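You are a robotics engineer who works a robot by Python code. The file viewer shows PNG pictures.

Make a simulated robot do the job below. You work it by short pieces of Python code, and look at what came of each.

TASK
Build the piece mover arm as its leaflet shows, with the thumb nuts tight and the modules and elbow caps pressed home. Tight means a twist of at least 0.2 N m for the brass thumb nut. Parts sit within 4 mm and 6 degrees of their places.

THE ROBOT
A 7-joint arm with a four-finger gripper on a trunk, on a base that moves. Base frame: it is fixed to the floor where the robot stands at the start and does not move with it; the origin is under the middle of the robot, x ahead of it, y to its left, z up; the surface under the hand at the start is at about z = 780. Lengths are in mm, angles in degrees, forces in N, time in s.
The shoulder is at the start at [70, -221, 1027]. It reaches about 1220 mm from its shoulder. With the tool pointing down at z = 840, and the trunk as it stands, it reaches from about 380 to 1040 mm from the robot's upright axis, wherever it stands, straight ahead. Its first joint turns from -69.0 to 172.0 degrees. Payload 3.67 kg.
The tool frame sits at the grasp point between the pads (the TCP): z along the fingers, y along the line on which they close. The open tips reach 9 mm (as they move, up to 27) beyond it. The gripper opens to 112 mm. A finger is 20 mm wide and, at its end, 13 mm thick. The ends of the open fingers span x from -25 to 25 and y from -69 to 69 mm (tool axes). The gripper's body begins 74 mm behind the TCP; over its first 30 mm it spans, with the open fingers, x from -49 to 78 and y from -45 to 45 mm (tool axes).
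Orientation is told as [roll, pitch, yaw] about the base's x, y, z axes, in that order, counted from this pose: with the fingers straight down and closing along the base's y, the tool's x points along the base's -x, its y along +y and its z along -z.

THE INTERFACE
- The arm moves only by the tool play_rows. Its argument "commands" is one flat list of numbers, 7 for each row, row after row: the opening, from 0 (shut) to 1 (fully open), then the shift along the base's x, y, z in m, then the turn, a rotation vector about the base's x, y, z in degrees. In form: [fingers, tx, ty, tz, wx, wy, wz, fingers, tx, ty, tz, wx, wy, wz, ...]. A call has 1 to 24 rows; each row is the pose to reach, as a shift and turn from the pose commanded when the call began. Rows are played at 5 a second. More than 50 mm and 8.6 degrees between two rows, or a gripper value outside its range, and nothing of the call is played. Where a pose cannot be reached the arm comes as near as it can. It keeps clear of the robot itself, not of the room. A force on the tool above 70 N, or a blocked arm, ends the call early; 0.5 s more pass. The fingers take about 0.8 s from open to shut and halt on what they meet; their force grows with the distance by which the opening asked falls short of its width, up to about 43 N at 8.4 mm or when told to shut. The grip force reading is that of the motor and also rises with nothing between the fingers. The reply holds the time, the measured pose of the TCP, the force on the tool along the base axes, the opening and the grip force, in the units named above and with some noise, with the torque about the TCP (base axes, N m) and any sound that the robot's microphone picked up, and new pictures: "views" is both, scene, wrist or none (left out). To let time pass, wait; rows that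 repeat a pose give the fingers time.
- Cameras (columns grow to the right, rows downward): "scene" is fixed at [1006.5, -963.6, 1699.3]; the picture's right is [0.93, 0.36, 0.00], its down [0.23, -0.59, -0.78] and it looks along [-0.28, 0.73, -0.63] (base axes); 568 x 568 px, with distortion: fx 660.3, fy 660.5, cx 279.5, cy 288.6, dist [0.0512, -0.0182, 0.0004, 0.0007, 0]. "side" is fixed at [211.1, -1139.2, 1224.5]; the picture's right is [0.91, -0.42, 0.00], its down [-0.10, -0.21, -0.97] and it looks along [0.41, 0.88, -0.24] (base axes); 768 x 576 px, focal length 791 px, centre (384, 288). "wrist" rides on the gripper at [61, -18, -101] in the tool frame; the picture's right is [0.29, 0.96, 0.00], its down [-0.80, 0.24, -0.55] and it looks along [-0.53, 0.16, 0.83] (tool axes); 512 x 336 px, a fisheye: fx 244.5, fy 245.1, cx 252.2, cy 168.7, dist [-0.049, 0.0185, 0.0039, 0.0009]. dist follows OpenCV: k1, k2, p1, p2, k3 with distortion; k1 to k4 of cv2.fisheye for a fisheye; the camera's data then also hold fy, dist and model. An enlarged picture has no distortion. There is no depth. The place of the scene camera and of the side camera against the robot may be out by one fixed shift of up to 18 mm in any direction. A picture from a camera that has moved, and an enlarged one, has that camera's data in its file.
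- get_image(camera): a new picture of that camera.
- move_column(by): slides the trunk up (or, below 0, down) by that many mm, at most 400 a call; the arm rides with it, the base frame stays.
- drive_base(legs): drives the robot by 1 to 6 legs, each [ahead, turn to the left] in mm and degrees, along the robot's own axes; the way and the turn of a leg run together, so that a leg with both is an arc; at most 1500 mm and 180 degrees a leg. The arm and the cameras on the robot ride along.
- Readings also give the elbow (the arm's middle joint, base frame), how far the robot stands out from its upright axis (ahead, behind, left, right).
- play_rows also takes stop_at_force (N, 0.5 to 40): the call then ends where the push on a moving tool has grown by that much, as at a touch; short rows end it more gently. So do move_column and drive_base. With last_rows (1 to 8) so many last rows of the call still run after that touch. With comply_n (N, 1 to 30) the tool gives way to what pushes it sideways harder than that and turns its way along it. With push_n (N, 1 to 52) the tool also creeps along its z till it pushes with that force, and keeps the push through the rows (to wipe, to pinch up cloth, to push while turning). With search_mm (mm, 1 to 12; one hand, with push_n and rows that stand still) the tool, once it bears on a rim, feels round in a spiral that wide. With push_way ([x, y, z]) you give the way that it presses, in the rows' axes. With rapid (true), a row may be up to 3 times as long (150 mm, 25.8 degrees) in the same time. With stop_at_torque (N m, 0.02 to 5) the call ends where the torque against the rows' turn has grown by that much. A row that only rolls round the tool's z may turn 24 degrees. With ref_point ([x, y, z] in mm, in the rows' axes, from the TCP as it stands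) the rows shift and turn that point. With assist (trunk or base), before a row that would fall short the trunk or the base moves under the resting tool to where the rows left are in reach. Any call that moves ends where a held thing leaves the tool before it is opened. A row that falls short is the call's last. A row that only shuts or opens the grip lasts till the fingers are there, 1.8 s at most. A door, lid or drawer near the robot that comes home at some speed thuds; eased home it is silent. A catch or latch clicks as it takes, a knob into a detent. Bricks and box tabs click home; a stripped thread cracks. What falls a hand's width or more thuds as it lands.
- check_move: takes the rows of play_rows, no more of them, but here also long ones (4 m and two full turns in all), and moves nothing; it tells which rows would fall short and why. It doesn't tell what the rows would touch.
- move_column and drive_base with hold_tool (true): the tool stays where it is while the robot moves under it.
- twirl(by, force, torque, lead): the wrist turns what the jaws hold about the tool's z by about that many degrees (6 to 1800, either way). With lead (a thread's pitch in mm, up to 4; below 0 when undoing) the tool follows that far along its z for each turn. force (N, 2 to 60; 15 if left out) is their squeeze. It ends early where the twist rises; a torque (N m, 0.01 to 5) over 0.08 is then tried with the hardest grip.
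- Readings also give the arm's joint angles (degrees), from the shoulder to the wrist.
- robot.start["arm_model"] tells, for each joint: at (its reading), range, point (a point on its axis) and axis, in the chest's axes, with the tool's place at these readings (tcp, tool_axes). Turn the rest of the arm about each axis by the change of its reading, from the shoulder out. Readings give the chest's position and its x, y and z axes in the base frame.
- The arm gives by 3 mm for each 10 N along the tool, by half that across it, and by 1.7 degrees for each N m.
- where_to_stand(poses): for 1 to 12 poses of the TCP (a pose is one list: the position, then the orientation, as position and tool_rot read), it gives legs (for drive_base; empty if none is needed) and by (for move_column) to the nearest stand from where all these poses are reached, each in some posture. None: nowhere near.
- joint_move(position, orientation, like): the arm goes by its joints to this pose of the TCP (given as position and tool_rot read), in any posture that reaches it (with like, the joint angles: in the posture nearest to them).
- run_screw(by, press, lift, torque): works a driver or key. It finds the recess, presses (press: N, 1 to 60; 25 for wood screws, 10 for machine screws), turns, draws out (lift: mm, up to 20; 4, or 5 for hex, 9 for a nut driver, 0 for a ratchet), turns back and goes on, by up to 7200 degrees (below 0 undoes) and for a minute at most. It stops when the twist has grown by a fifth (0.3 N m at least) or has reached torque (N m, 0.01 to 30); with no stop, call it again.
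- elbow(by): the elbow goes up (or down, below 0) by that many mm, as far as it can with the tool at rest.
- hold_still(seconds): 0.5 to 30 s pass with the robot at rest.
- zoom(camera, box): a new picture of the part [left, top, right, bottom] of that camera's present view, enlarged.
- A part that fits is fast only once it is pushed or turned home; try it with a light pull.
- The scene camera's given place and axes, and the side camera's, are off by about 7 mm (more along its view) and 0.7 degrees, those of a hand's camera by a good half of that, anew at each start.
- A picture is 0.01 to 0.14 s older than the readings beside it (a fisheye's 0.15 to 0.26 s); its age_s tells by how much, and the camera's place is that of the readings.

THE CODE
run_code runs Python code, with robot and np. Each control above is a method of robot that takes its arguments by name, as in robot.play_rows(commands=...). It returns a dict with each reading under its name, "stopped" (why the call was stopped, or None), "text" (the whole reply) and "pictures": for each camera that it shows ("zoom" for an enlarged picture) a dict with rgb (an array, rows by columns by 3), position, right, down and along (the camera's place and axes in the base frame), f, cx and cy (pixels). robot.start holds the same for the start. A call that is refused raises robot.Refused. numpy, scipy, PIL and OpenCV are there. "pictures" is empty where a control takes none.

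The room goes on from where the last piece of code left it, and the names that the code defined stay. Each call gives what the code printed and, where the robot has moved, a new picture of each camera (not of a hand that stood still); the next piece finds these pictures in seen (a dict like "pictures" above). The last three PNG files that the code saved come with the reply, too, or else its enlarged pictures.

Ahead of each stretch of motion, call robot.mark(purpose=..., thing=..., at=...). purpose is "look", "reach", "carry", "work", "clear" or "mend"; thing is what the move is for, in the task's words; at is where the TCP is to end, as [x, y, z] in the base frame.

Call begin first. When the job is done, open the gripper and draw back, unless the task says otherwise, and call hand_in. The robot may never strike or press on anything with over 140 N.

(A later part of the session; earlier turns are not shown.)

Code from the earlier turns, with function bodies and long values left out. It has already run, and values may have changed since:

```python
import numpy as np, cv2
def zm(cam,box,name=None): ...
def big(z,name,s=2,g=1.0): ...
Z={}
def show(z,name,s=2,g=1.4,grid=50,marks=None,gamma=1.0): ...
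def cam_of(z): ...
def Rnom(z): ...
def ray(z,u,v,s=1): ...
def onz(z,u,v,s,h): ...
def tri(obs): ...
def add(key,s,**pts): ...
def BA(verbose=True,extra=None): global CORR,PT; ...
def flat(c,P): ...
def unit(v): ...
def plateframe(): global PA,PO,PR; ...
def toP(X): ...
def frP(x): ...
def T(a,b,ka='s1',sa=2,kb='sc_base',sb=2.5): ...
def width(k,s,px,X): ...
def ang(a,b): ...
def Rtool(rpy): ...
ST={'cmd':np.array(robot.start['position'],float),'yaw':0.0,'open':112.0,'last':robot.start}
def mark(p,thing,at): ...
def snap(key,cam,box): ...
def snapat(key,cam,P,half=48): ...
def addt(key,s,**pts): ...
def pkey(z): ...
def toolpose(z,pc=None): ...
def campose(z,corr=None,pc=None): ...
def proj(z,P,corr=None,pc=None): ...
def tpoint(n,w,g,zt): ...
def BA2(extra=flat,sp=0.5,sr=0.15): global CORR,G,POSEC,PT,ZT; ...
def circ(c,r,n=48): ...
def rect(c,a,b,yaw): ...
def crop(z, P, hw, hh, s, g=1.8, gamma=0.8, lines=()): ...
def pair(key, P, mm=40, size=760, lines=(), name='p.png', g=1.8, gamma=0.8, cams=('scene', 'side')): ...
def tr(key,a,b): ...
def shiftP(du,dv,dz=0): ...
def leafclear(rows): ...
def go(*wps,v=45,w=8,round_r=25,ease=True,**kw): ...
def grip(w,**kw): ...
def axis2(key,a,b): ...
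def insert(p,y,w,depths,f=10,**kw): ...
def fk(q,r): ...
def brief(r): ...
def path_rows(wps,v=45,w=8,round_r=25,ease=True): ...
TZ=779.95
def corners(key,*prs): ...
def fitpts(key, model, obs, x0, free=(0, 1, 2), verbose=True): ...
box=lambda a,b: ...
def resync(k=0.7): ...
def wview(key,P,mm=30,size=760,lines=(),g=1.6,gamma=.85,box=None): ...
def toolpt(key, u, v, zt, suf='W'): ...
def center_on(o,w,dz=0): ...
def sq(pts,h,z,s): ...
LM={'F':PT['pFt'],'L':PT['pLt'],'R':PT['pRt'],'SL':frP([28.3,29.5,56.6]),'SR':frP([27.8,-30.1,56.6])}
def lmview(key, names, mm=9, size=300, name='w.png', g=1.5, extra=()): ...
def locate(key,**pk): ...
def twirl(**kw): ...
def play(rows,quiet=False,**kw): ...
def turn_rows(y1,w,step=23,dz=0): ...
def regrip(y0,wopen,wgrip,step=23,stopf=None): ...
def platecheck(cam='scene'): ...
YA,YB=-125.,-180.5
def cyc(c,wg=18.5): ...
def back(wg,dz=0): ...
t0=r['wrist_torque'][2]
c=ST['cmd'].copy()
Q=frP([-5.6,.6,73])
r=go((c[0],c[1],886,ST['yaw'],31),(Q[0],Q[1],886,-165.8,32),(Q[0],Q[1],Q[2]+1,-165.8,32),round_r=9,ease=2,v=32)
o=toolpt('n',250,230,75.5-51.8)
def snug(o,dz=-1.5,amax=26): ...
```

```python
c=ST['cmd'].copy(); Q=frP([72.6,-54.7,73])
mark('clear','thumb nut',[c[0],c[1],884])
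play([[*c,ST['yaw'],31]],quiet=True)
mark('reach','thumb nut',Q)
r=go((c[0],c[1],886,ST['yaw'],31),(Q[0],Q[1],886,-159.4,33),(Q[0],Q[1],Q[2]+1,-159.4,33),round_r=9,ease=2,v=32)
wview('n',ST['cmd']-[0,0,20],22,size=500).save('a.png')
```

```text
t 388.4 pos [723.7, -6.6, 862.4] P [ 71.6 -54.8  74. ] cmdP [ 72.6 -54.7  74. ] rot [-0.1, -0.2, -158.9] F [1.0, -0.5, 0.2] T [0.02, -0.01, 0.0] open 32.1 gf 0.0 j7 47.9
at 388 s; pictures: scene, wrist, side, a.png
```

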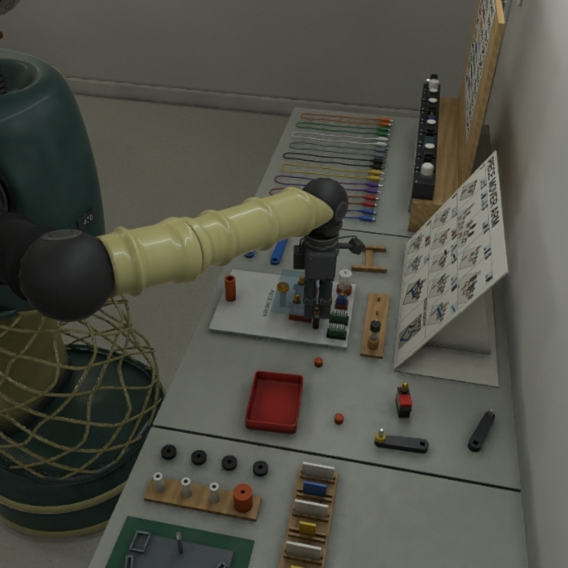

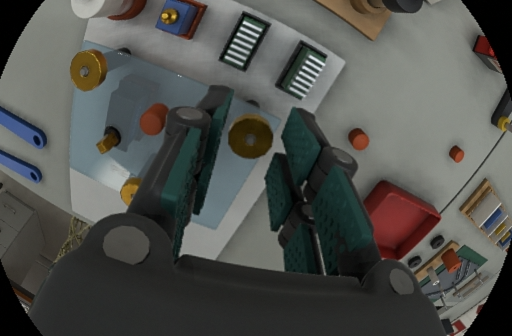

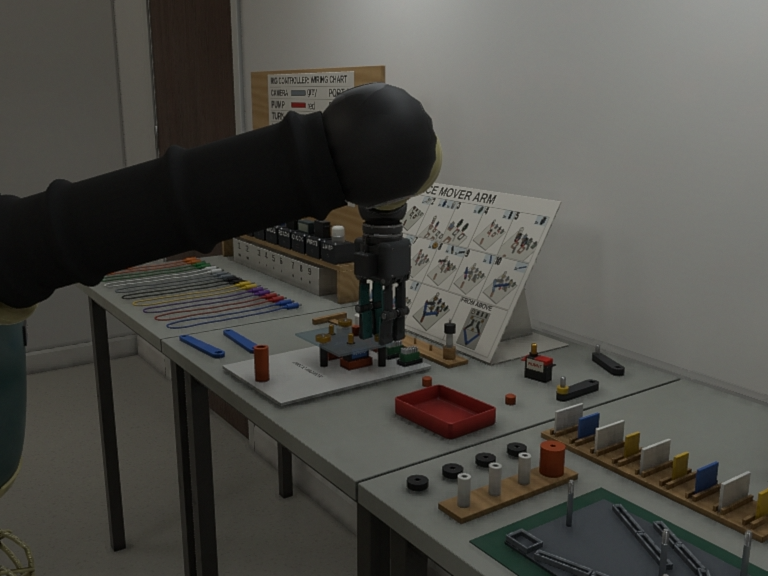

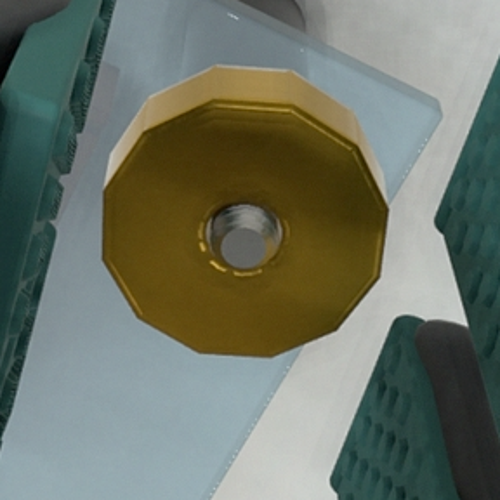

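```python
o=toolpt('n',244,235,74-51.8); print(o)
mark('work','thumb nut',ST['cmd'])
snug(o,dz=-1,amax=40)
```

```text
[ 1.29066938 -0.57063697 22.2       ]
t 389.1 pos [724.9, -5.4, 862.2] P [ 73.  -53.9  73.8] cmdP [ 73.4 -54.2  73. ] rot [-0.2, -0.2, -158.8] F [-2.6, -0.3, 0.5] T [0.03, 0.04, 0.09] open 23.7 gf 42.9 j7 47.6
t 396.1 pos [724.8, -5.7, 862.1] P [ 72.8 -54.2  73.7] cmdP [ 72.8 -54.2  73.7] rot [0.0, -0.3, 166.8] F [-1.0, 0.6, 0.6] T [0.05, -0.04, -0.12] open 23.3 gf 42.5 j7 81.4
    ['stopped in row 19: the torque grew by the amount asked; the commanded pose is now the measured one']
turned 33.799999999999955
at 396 s; pictures: scene, wrist, side
```

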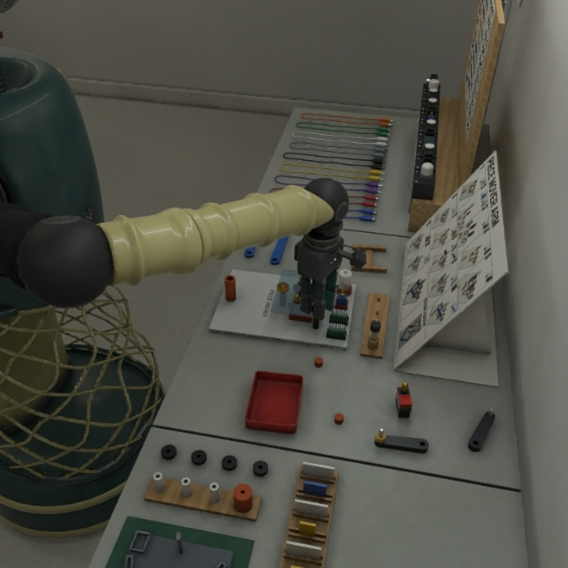

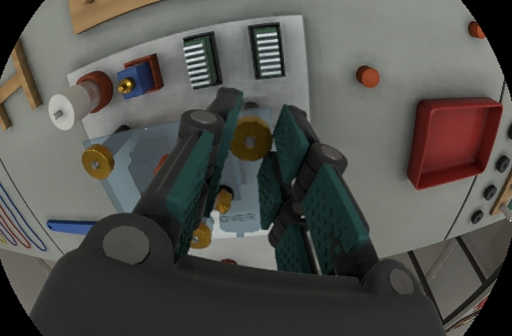

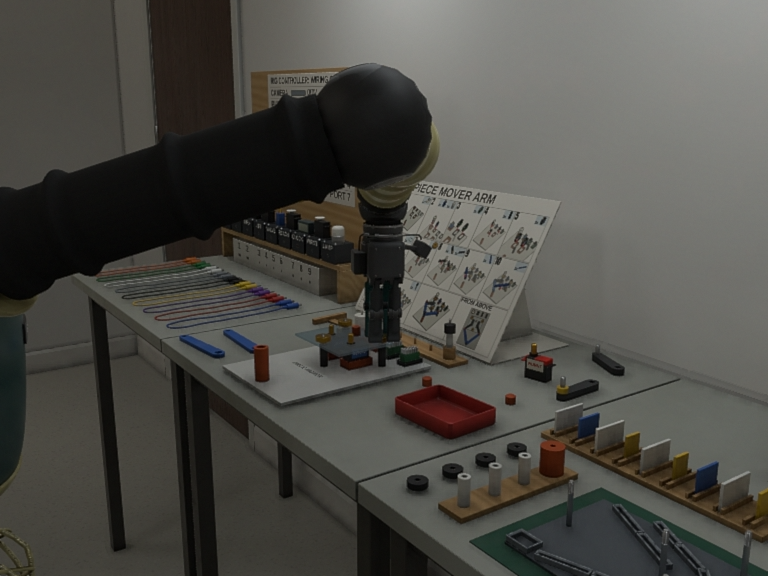

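```python
z=snap('wall','scene',[440,300,568,520]); show(z,'a.png',1.5,1.6)
z=snap('wall2','side',[560,300,768,456]); show(z,'b.png',1.5,1.6)
for n in ('ckPh','ckPp','ckYh','ckYp'): print(n,PT[n].round(1))
print(ang(PT['ckPh'],PT['ckPp']),ang(PT['ckYh'],PT['ckYp']))
```

```text
ckPh [1066.8 -178.   791. ]
ckPp [1080.8 -109.7  806.6]
ckYh [ 985.  -214.5  791.1]
ckYp [ 916.9 -231.1  814.8]
(78.38, 69.7) (-166.32, 70.0)
at 396 s; pictures: a.png, b.png
```

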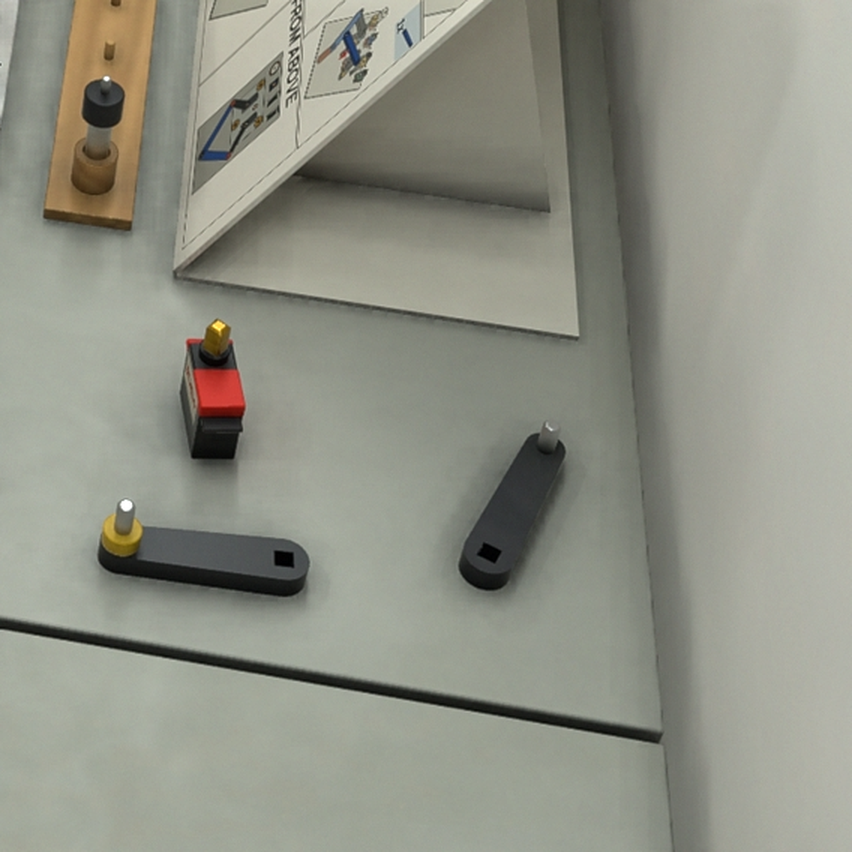

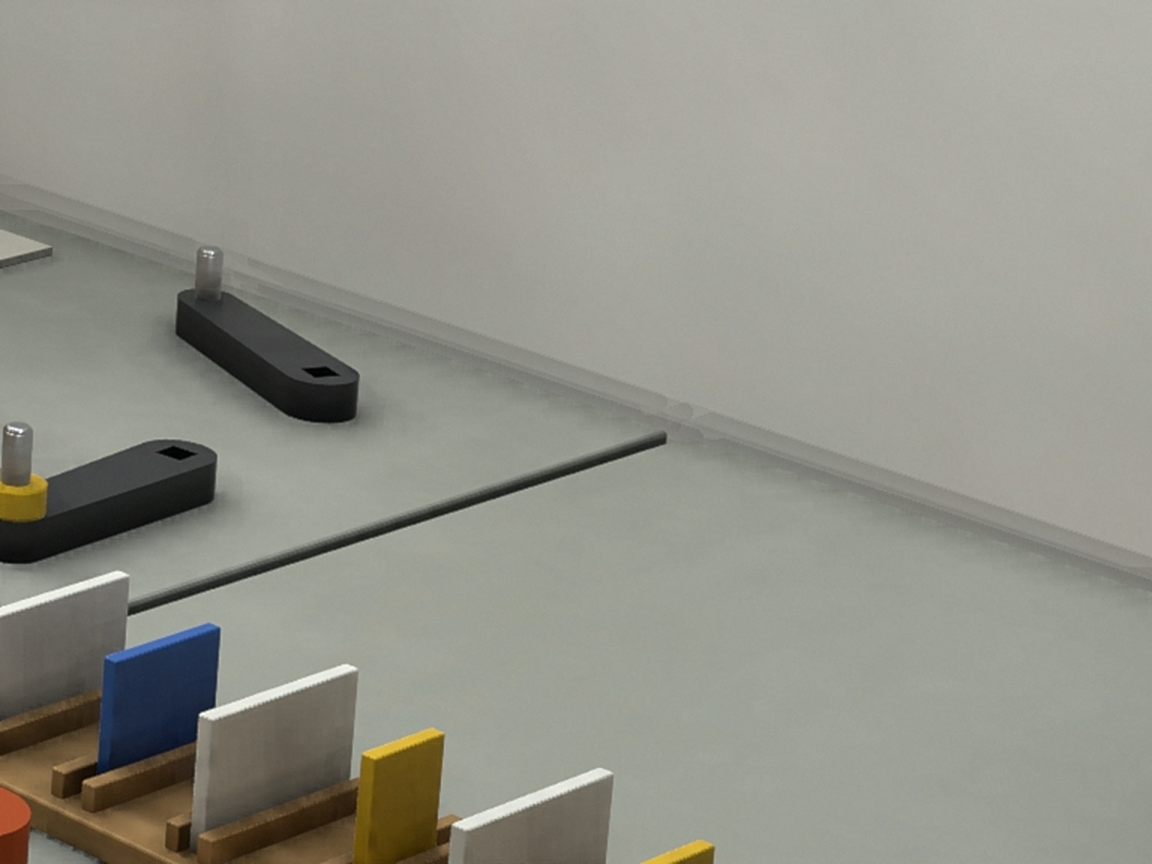

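```python
E=[onz(Z['wall'],u,v,1.5,TZ) for u,v in ((661,733),(636,400),(611,150))]; print(np.round(E))
hP=PT['ckPh'].copy(); aP=78.4; eP=np.array([np.cos(np.radians(aP)),np.sin(np.radians(aP)),0]); QP=hP+22*eP; print(QP)
nw=unit([E[1][1]-E[0][1],-(E[1][0]-E[0][0]),0]); print('to back edge',(E[0]-QP)@nw,nw)
def chk(rows):
    for i in range(0,1):
        cmd=[]
        for q in rows: cmd+=[float(q[4]/112),*map(float,(np.array(q[:3])-ST['cmd'])/1000),0.,0.,float(q[3]-ST['yaw'])]
        print(robot.check_move(commands=cmd)['text'])
chk([[*ST['cmd'][:2],895,ST['yaw'],31],[850,-150,895,-150,32],[QP[0],QP[1],860,aP-180,32],[QP[0],QP[1],808,aP-180,32],[QP[0],QP[1],870,aP-180,32],[900,-160,890,-80,20]])
```

```text
[[1147. -235.  780.]
 [1117.  -54.  780.]
 [1086.  114.  780.]]
[1071.21088371 -156.43195222  790.95362194]
to back edge 62.17480780715746 [0.98645256 0.16404678 0.        ]
would fall short: row 4 (row 4: the arm is stretched; short by 32.0 mm and 0.0 degrees; another posture of the arm reaches the last pose; with assist the robot looks for a place from which the rows are in reach)
at 396 s; pictures: scene, wrist, side
```

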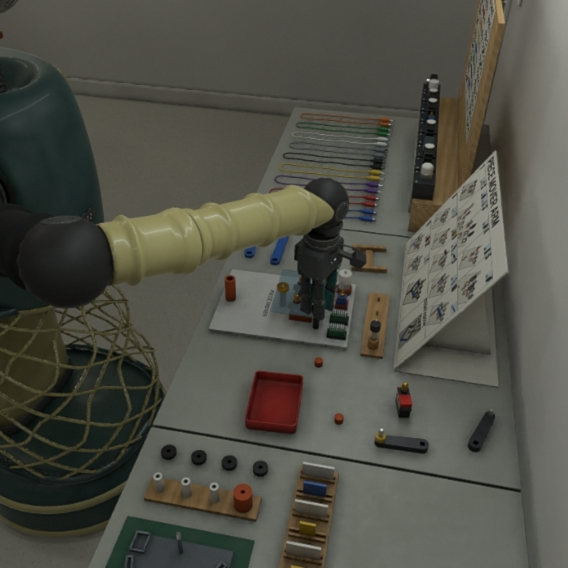

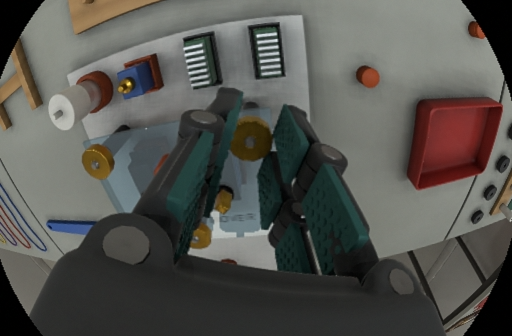

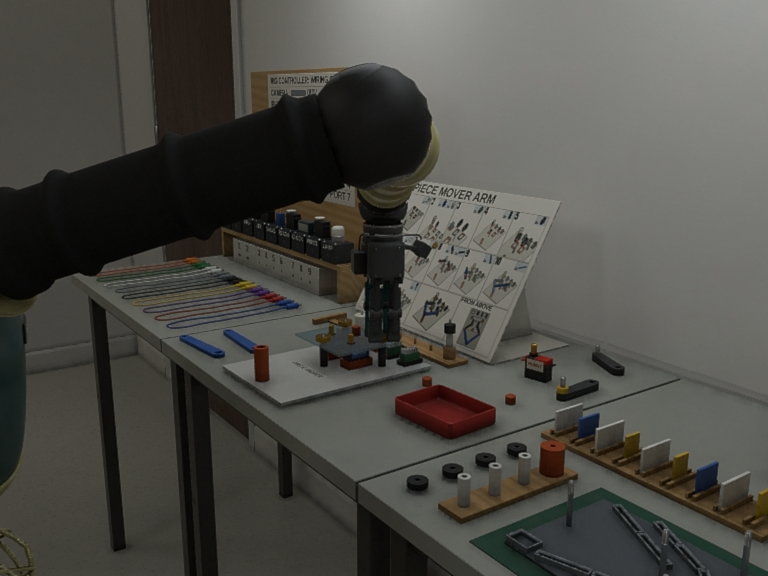

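```python
c=ST['cmd'].copy()
mark('clear','thumb nut',[c[0],c[1],890])
play([[*c,ST['yaw'],31]],quiet=True); ST['tilt']=np.array([0,-.3])
mark('reach','plain crank',[QP[0],QP[1],809])
r=go((c[0],c[1],897,ST['yaw'],31),(770,-125,897,-140,34),(860,-170,897,-105,34),round_r=18)
r=robot.drive_base(legs=[[80,0]]); print(r['text']); ST['last']=r
```

```text
t 400.2 pos [860.7, -170.9, 897.5] P [ 173.5 -242.9  109.1] cmdP [ 172.9 -241.9  108.6] rot [-0.1, 0.0, -104.5] F [1.3, -0.2, -0.1] T [0.0, 0.01, 0.01] open 33.5 gf 0.1 j7 -29.6
t: 401.8
position: [941.0, -169.7, 896.7]
tool_rot: [-0.1, 0.0, -104.5]
contact_force: [-0.2, -0.4, 0.2]
wrist_torque: [0.02, 0.03, 0.03]
opening: 33.5
gripper_force: 0.1
joint angles: [105.7, 35.0, 75.1, 83.2, 103.5, 86.0, -29.4]
elbow: [584.6, -489.8, 1143.0]
trunk travel left (down, up): [-481.0, 359.0]
robot x, y, heading: [76.7, 0.3, 0.0]
stands out: [918.0, 280.0, 300.0, 583.0]
chest position: [79.9, 0.8, 1034.3]
chest axes: [[1.0, 0.0001, -0.0004], [-0.0001, 1.0, 0.0004], [0.0004, -0.0004, 1.0]]
at 402 s; pictures: scene, wrist, side
```

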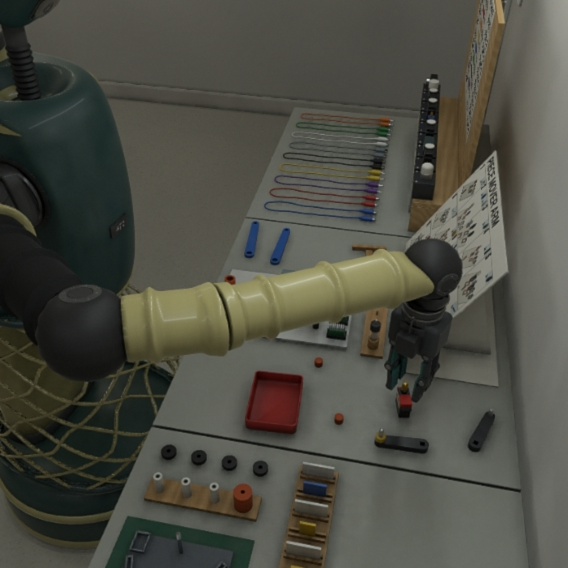

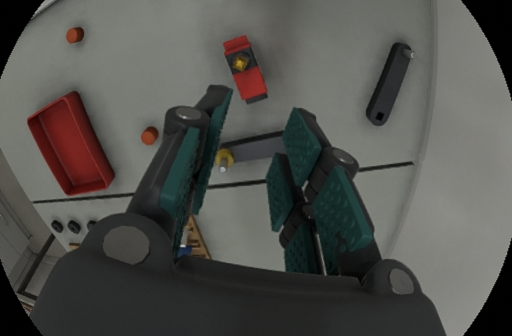

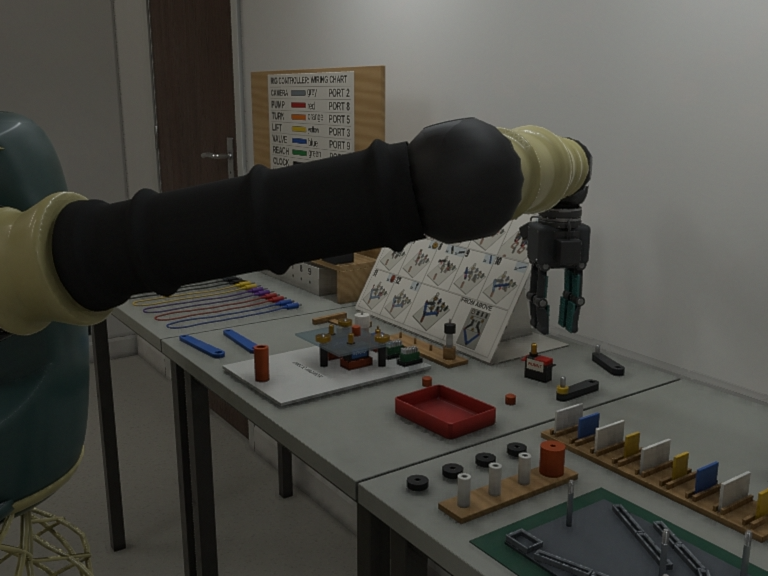

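```python
ST['cmd']=np.array(r['position'],float)+[-.4,.5,-.3]
for n in ('burnt','ckPh','ckPp','ckYp'): LM[n]=PT[n]
lmview('k',['burnt','ckPh','ckPp','ckYp'],mm=12)
chk([[QP[0],QP[1],875,aP-180,32],[QP[0],QP[1],808,aP-180,32],[QP[0],QP[1],870,aP-180,32],[900,-160,890,-80,20]])
```

```text
every row is in reach
at 402 s; pictures: scene, wrist, side, w.png
```

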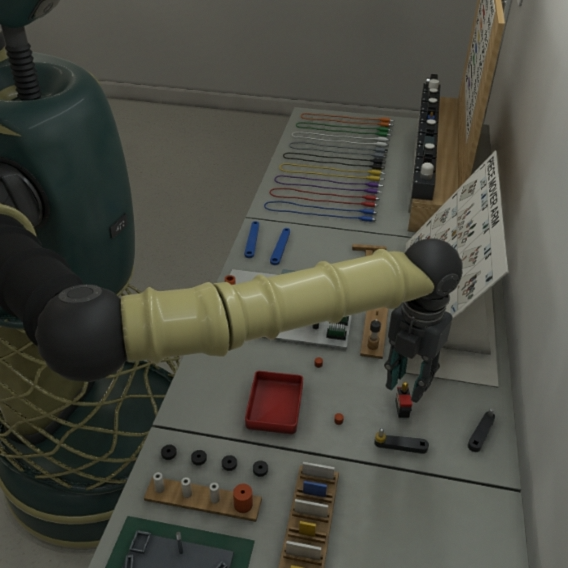

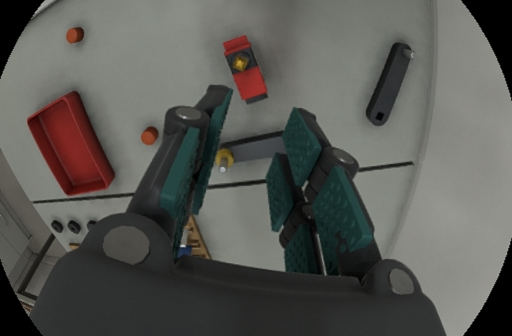

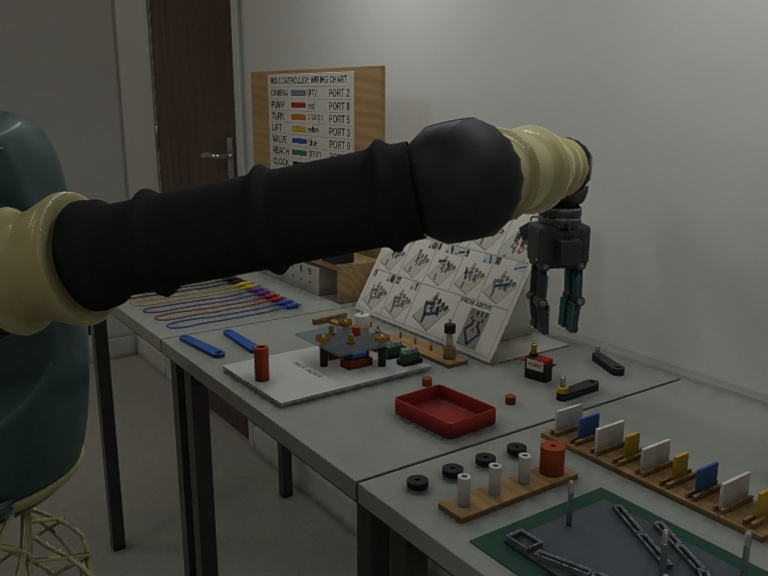

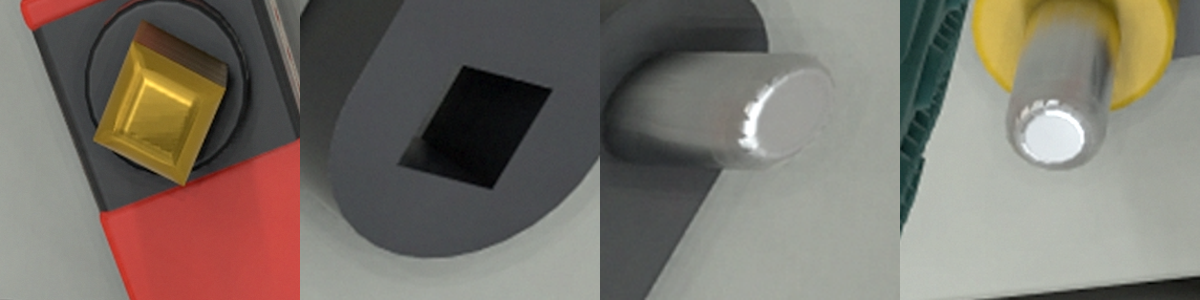

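```python
tp,tR=locate('k',burnt=(159,115),ckPh=(476,128),ckPp=(793,114),ckYp=(1055,136))
BIAS=np.array(ST['last']['position'])-tp; print('reading minus true',BIAS)
Q=QP+BIAS*[.7,.7,0]
r=go((Q[0],Q[1],880,aP-180,34),(Q[0],Q[1],813,aP-180,33),round_r=25,ease=2,v=36,stop_at_force=None) if False else go((Q[0],Q[1],880,aP-180,34),(Q[0],Q[1],813,aP-180,33),round_r=25,ease=2,v=36)
z=snap('cw','wrist',[185,10,335,190]); show(z,'w.png',2,1.6)
pair('c',hP+20*eP,45,size=600)
```

```text
tool [ 251.07 -260.16  106.32] corr [-1.35 -2.59 -1.97] [ 0.02 -0.11  0.11] res [-0.   1.6  3.9 -1.1 -1.9  0.7 -1.9 -1.1]
reading minus true [0.81102718 2.80152517 1.96969033]
t 404.4 pos [1071.6, -155.7, 814.0] P [ 383.2 -269.6   25.6] cmdP [ 383.6 -268.4   24.6] rot [-0.1, 0.2, -101.3] F [0.1, 0.2, -0.3] T [0.04, 0.02, 0.0] open 33.5 gf 0.1 j7 -47.3
at 404 s; pictures: scene, wrist, side, w.png, p.png
```

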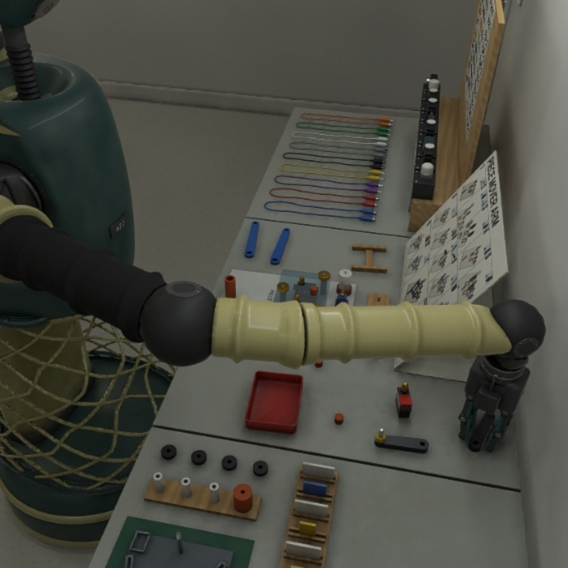

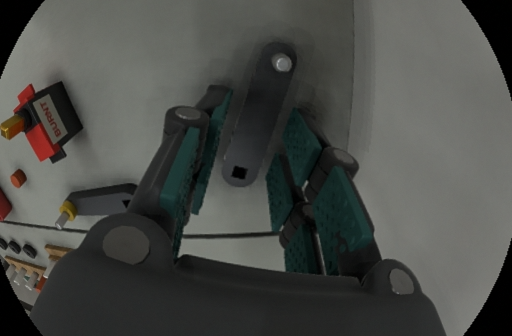

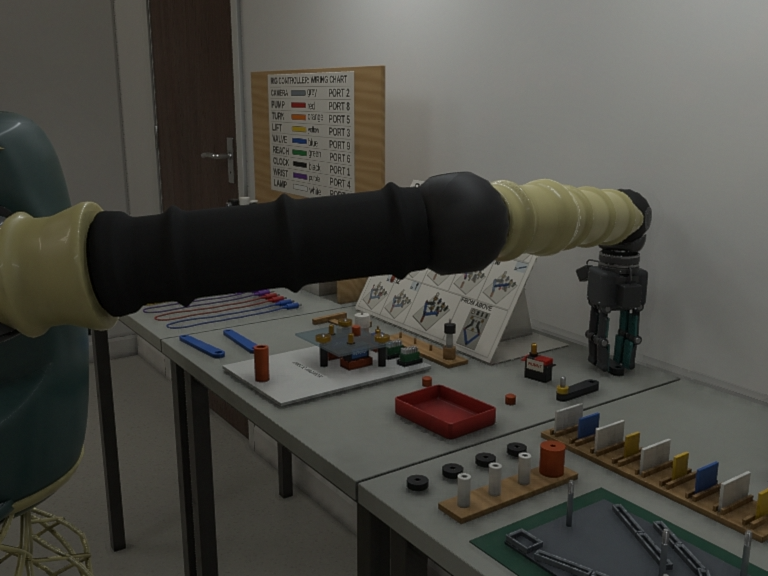

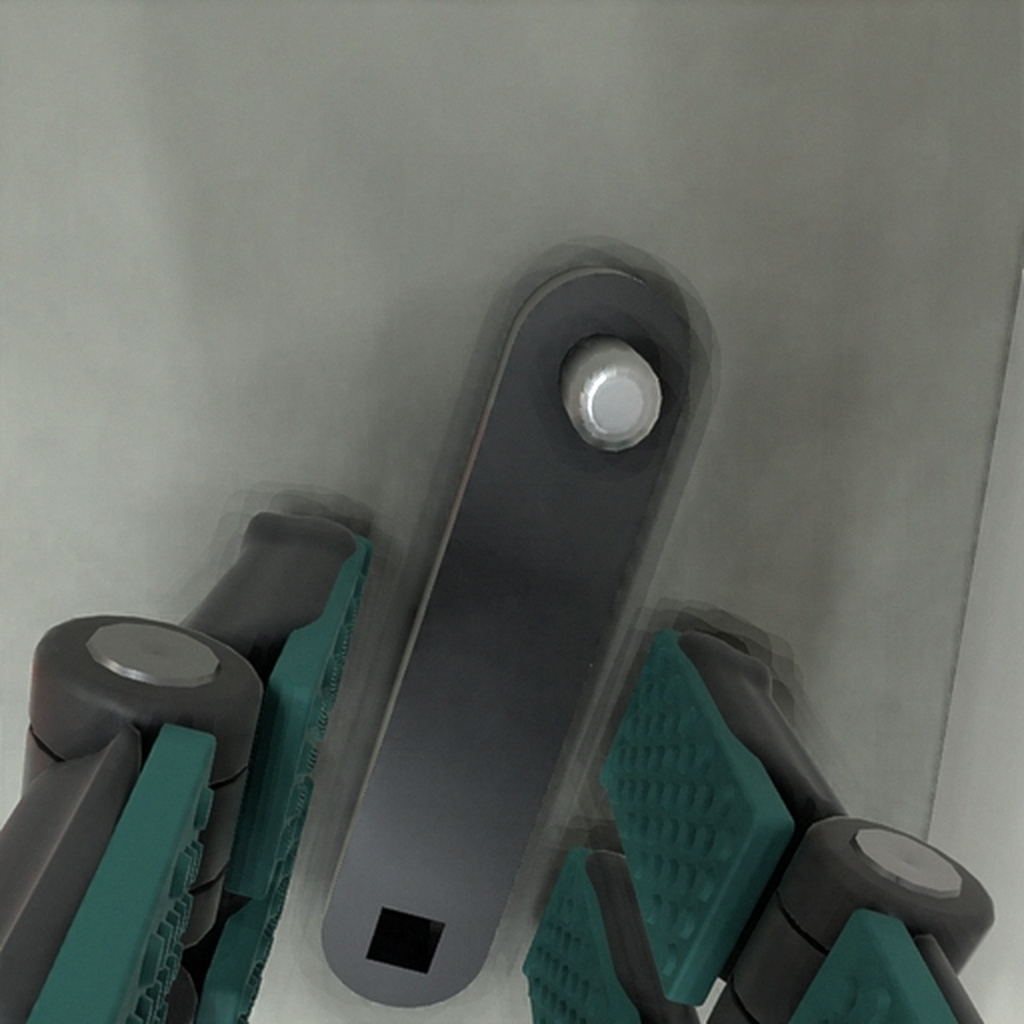

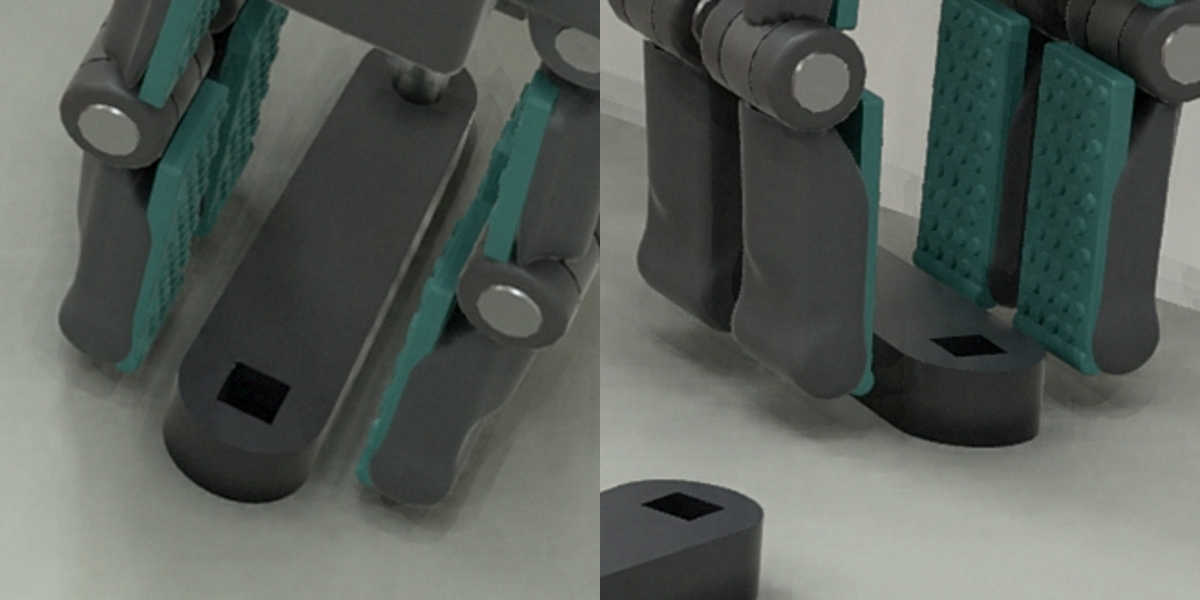

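```python
Z['cW']=dict(Z['cw']); 
for k in ('f','cx','cy'): Z['cW'][k]=Z['cw'][k]*2
a,_=tr('c',(131,371),(868,394)); b,_=tr('c',(364,486),(1085,376)); print('tips',a.round(1),b.round(1))
zt=(a[2]+b[2])/2+27.2; print('true tcp z',zt)
h=toolpt('c',406,940,zt-791); q=toolpt('c',616,403,zt-806.6); print(h,q,np.degrees(np.arctan2(q[1]-h[1],q[0]-h[0])))
```

```text
tips [1049.7 -176.6  785.5] [1084.8 -183.7  785. ]
true tcp z 812.4517796281876
[-21.55994733  -0.56114718  21.45177963] [48.52476378  0.02342068  5.85177963] 0.47788589244462737
at 404 s; pictures: none, as the robot has not moved
```

```python
p=ST['cmd']+[0,0,-3]
play([[*(ST['cmd']+[0,0,-2]),ST['yaw'],30],[*p,ST['yaw'],28]],quiet=True)
grip(11)
c=ST['cmd'].copy()
aL=135+PA-.2; eL=np.array([np.cos(np.radians(aL)),np.sin(np.radians(aL)),0]); S=LM['SL']+PR@[.5,.1,0]+21.6*eL+[.3,.8,0]
mark('carry','plain crank',[S[0],S[1],861])
r=go((c[0],c[1],885,ST['yaw'],11),(860,-160,905,-80,11),(S[0],S[1],905,aL-180,11),(S[0],S[1],879,aL-180,11),round_r=24,ease=2)
pair('c',LM['SL']+[0,0,4],26)
z=snap('cw','wrist',[185,10,335,210]); show(z,'w.png',2,1.6)
```

```text
t 405.8 pos [1071.0, -153.9, 812.0] P [ 383.  -267.7   23.6] cmdP [ 383.6 -268.4   21.6] rot [0.1, -0.1, -101.3] F [-0.3, -0.6, 1.3] T [0.03, -0.01, -0.01] open 19.2 gf 33.6 j7 -47.0
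    ['mean force: [-0.05, 0.0, 0.24]']
t 410.0 pos [645.5, 80.2, 879.9] P [12.  45.7 91.5] cmdP [13.9 45.3 90.6] rot [-0.3, 0.1, -33.5] F [-0.6, -0.9, -1.1] T [0.0, -0.01, 0.01] open 19.2 gf 34.3 j7 -54.9
at 410 s; pictures: scene, wrist, side, p.png, w.png
```

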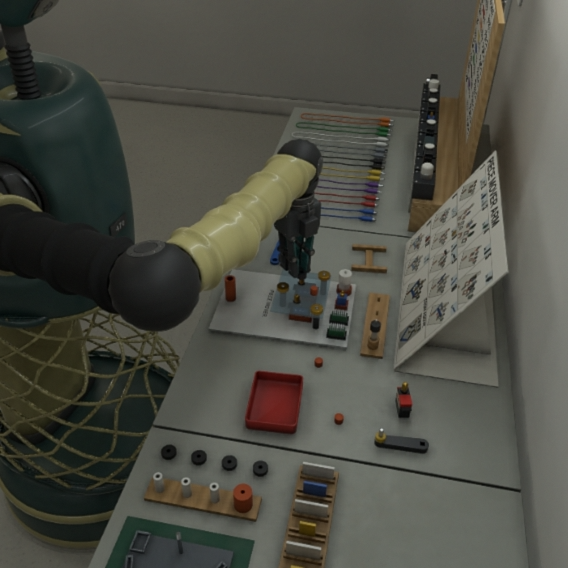

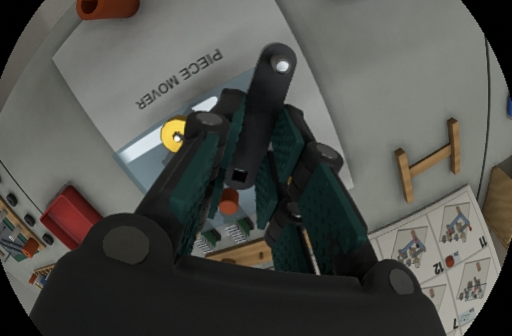

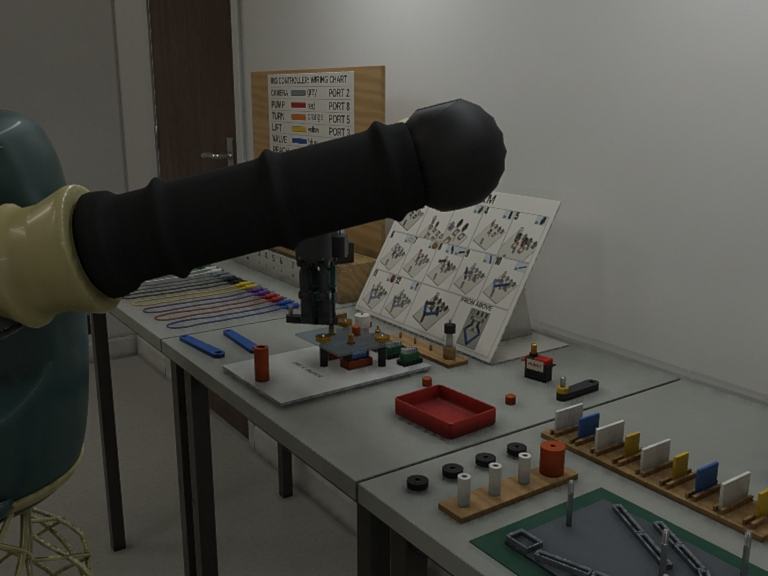

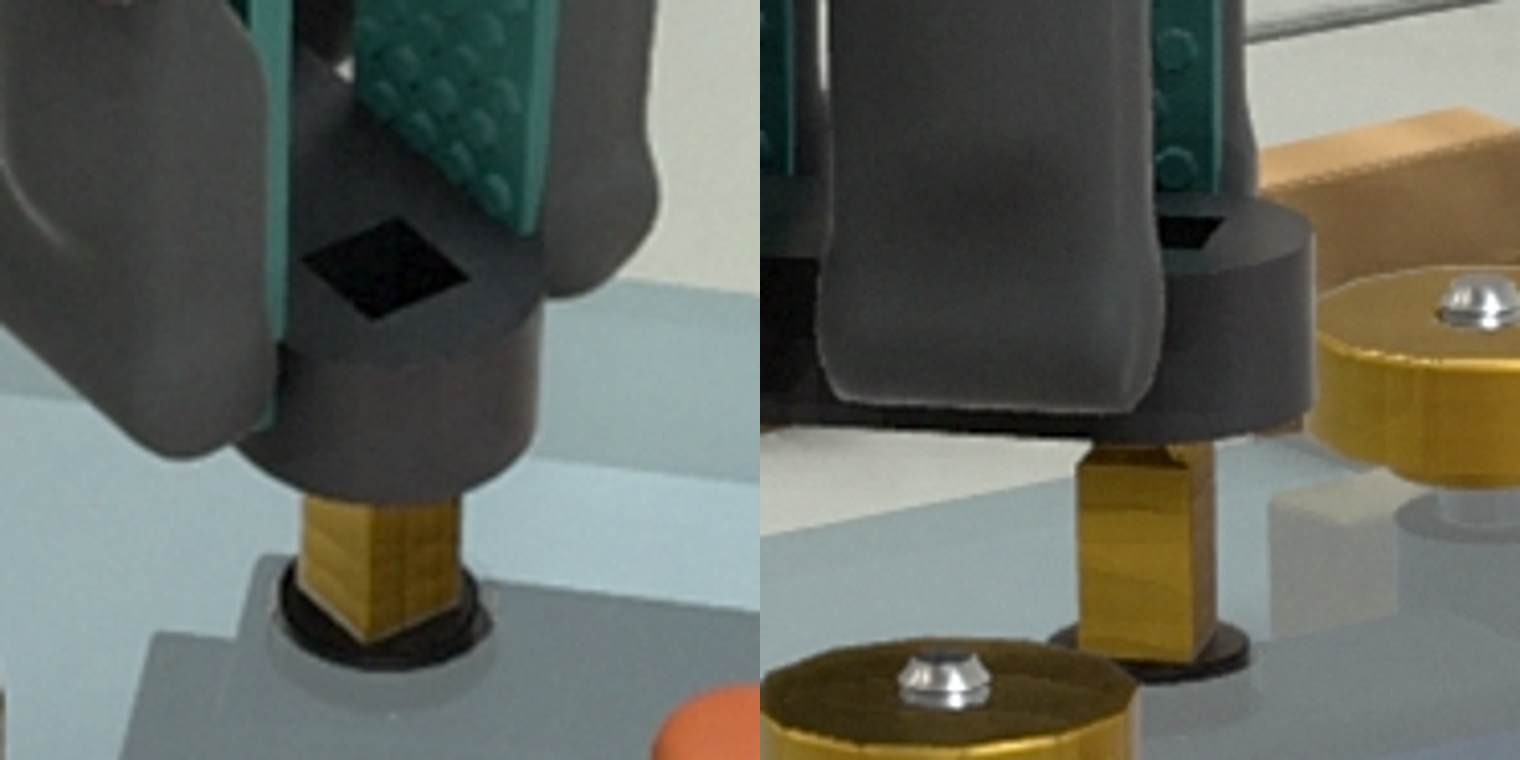

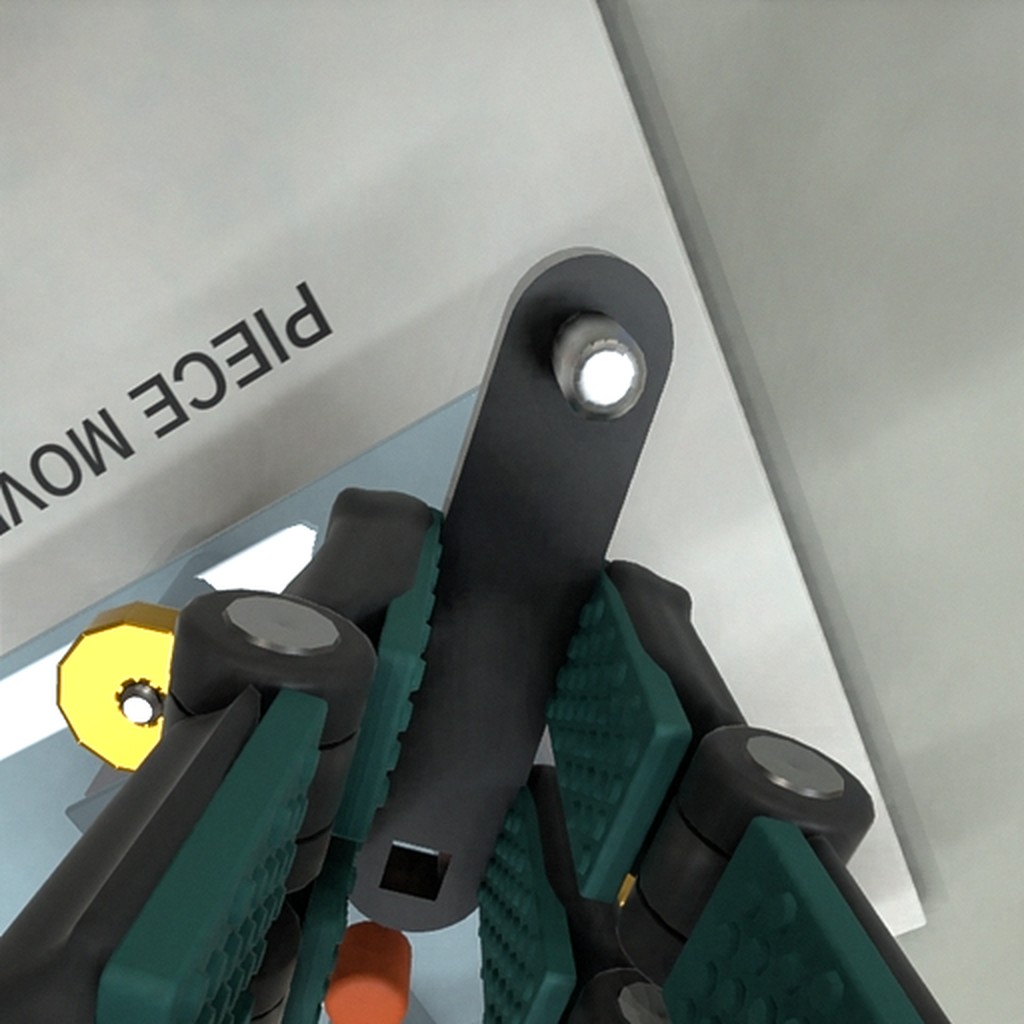

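```python
pair('c',frP((28.2,29.1,60)),mm=22,size=760)
```

```text
at 410 s; pictures: p.png
```

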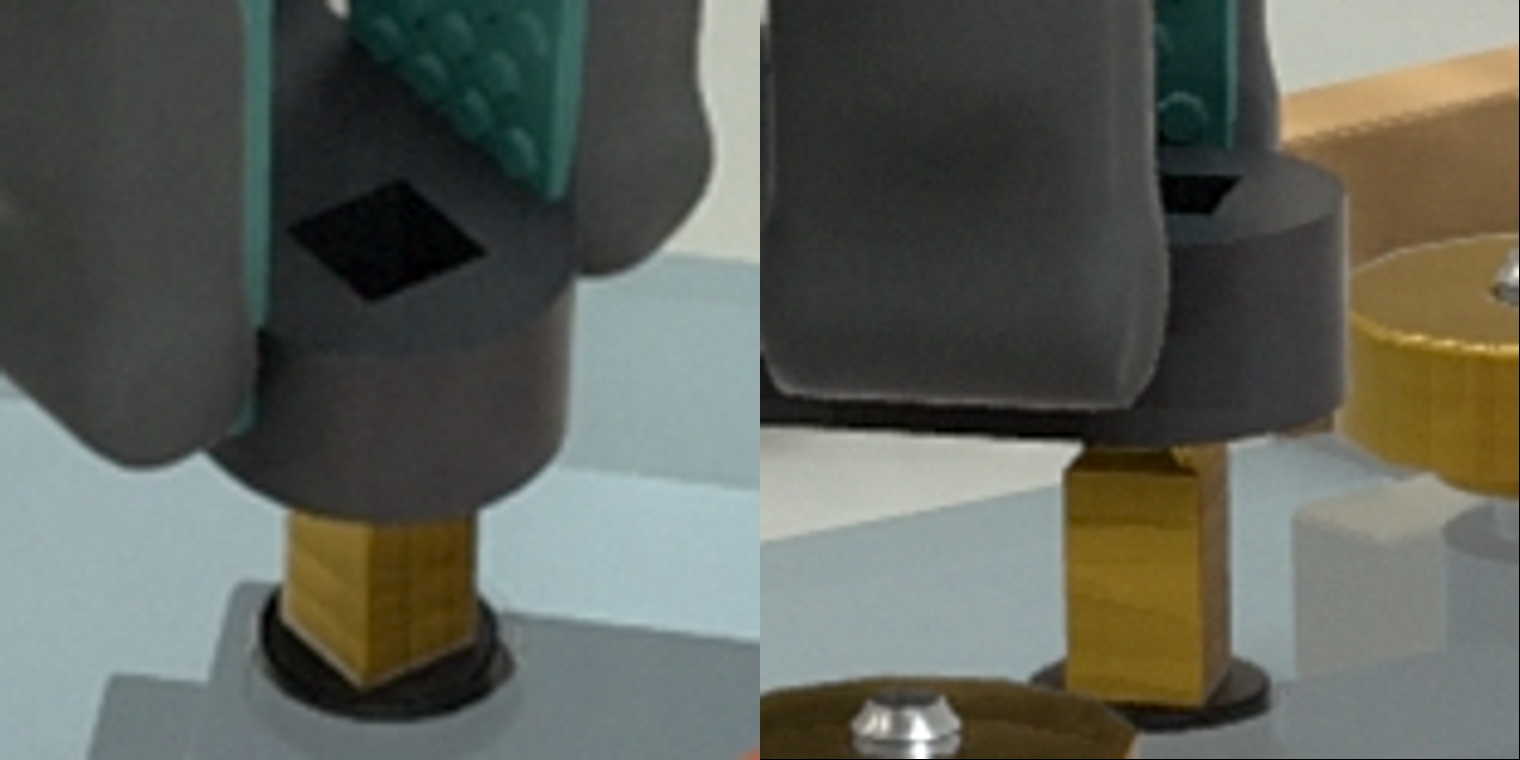

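```python
h=fitpts('c',box(8.7,8.7),[('L',3,287,229),('L',2,402,177),('L',1,488,251),('L',0,372,303),('R',1,1243,175),('R',0,1217,212)],[28,29,70,45],free=(0,1,2,3))
s=fitpts('c',box(8,8),[('L',3,282,622),('L',0,364,689),('L',1,473,641),('R',3,1067,699),('R',0,1201,705),('R',1,1229,668)],[28,29,42,45],free=(0,1,2,3))
print(h-s)
```

```text
fit [28.63 27.83 71.35 46.04] res [-7.1 -0.7 -0.4 -2.7  6.5 -0.1  0.7  2.3  2.6 -1.8 -1.9  2.8]
fit [28.67 29.58 41.53 46.1 ] res [-2.1 -2.6  0.1  1.5  1.4 -0.9 -1.5  2.   1.5  1.7  1.4 -2.1]
[-0.03924097 -1.74715286 29.82100398 -0.06494044]
at 410 s; pictures: none, as the robot has not moved
```

```python
for a in (9.0,9.3,9.6):
    h=fitpts('c',box(a,a),[('L',3,287,229),('L',2,402,177),('L',1,488,251),('L',0,372,303),('R',1,1243,175),('R',0,1217,212)],[28,29,70,45],free=(0,1,2,3))
for a in (8,8.2):
    s=fitpts('c',box(a,a),[('L',3,282,622),('L',0,364,689),('L',1,473,641),('R',3,1067,699),('R',0,1201,705),('R',1,1229,668)],[28,29,42,45],free=(0,1,2,3))
```

```text
fit [28.6  27.98 71.27 46.16] res [-11.   -1.5  -0.4  -5.5  10.1  -0.5   0.2   4.1   3.7  -1.6  -1.5   4.4]
fit [28.56 28.14 71.19 46.28] res [-14.9  -2.3  -0.3  -8.4  13.6  -0.8  -0.2   5.8   4.8  -1.4  -1.1   6. ]
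fit [28.53 28.29 71.11 46.4 ] res [-18.8  -3.1  -0.2 -11.2  17.2  -1.1  -0.6   7.5   5.9  -1.2  -0.7   7.7]
fit [28.67 29.58 41.53 46.1 ] res [-2.1 -2.6  0.1  1.5  1.4 -0.9 -1.5  2.   1.5  1.7  1.4 -2.1]
fit [28.66 29.63 41.53 46.36] res [-4.6 -3.1  0.2  2.6  3.9 -1.5 -3.9  2.4  2.7  2.1  2.6 -2.8]
at 410 s; pictures: none, as the robot has not moved
```

```python
h=fitpts('c',box(8.25,8.25),[('L',3,287,229),('L',2,402,177),('L',1,488,251),('L',0,372,303),('R',1,1243,175),('R',0,1217,212)],[28,29,70,45],free=(0,1,2,3))
p=shiftP(0,2.0,-3)
mark('carry','plain crank onto the left servo shaft',p+[0,0,-15])
play([[*p,ST['yaw'],11],[*p,ST['yaw'],11]])
pair('c',frP((28.2,29.1,58)),mm=22,size=760)
```

```text
fit [28.67 27.6  71.47 45.85] res [-1.3  0.5 -0.6  1.5  1.2  0.3  1.4 -0.3  1.  -2.1 -2.5  0.3]
t 410.5 pos [646.4, 81.0, 875.7] P [13.1 46.3 87.3] cmdP [13.9 47.3 87.6] rot [-0.4, -0.1, -33.4] F [0.1, 0.3, -1.5] T [-0.02, -0.03, 0.03] open 19.2 gf 33.8 j7 -54.7
at 411 s; pictures: scene, wrist, side, p.png
```

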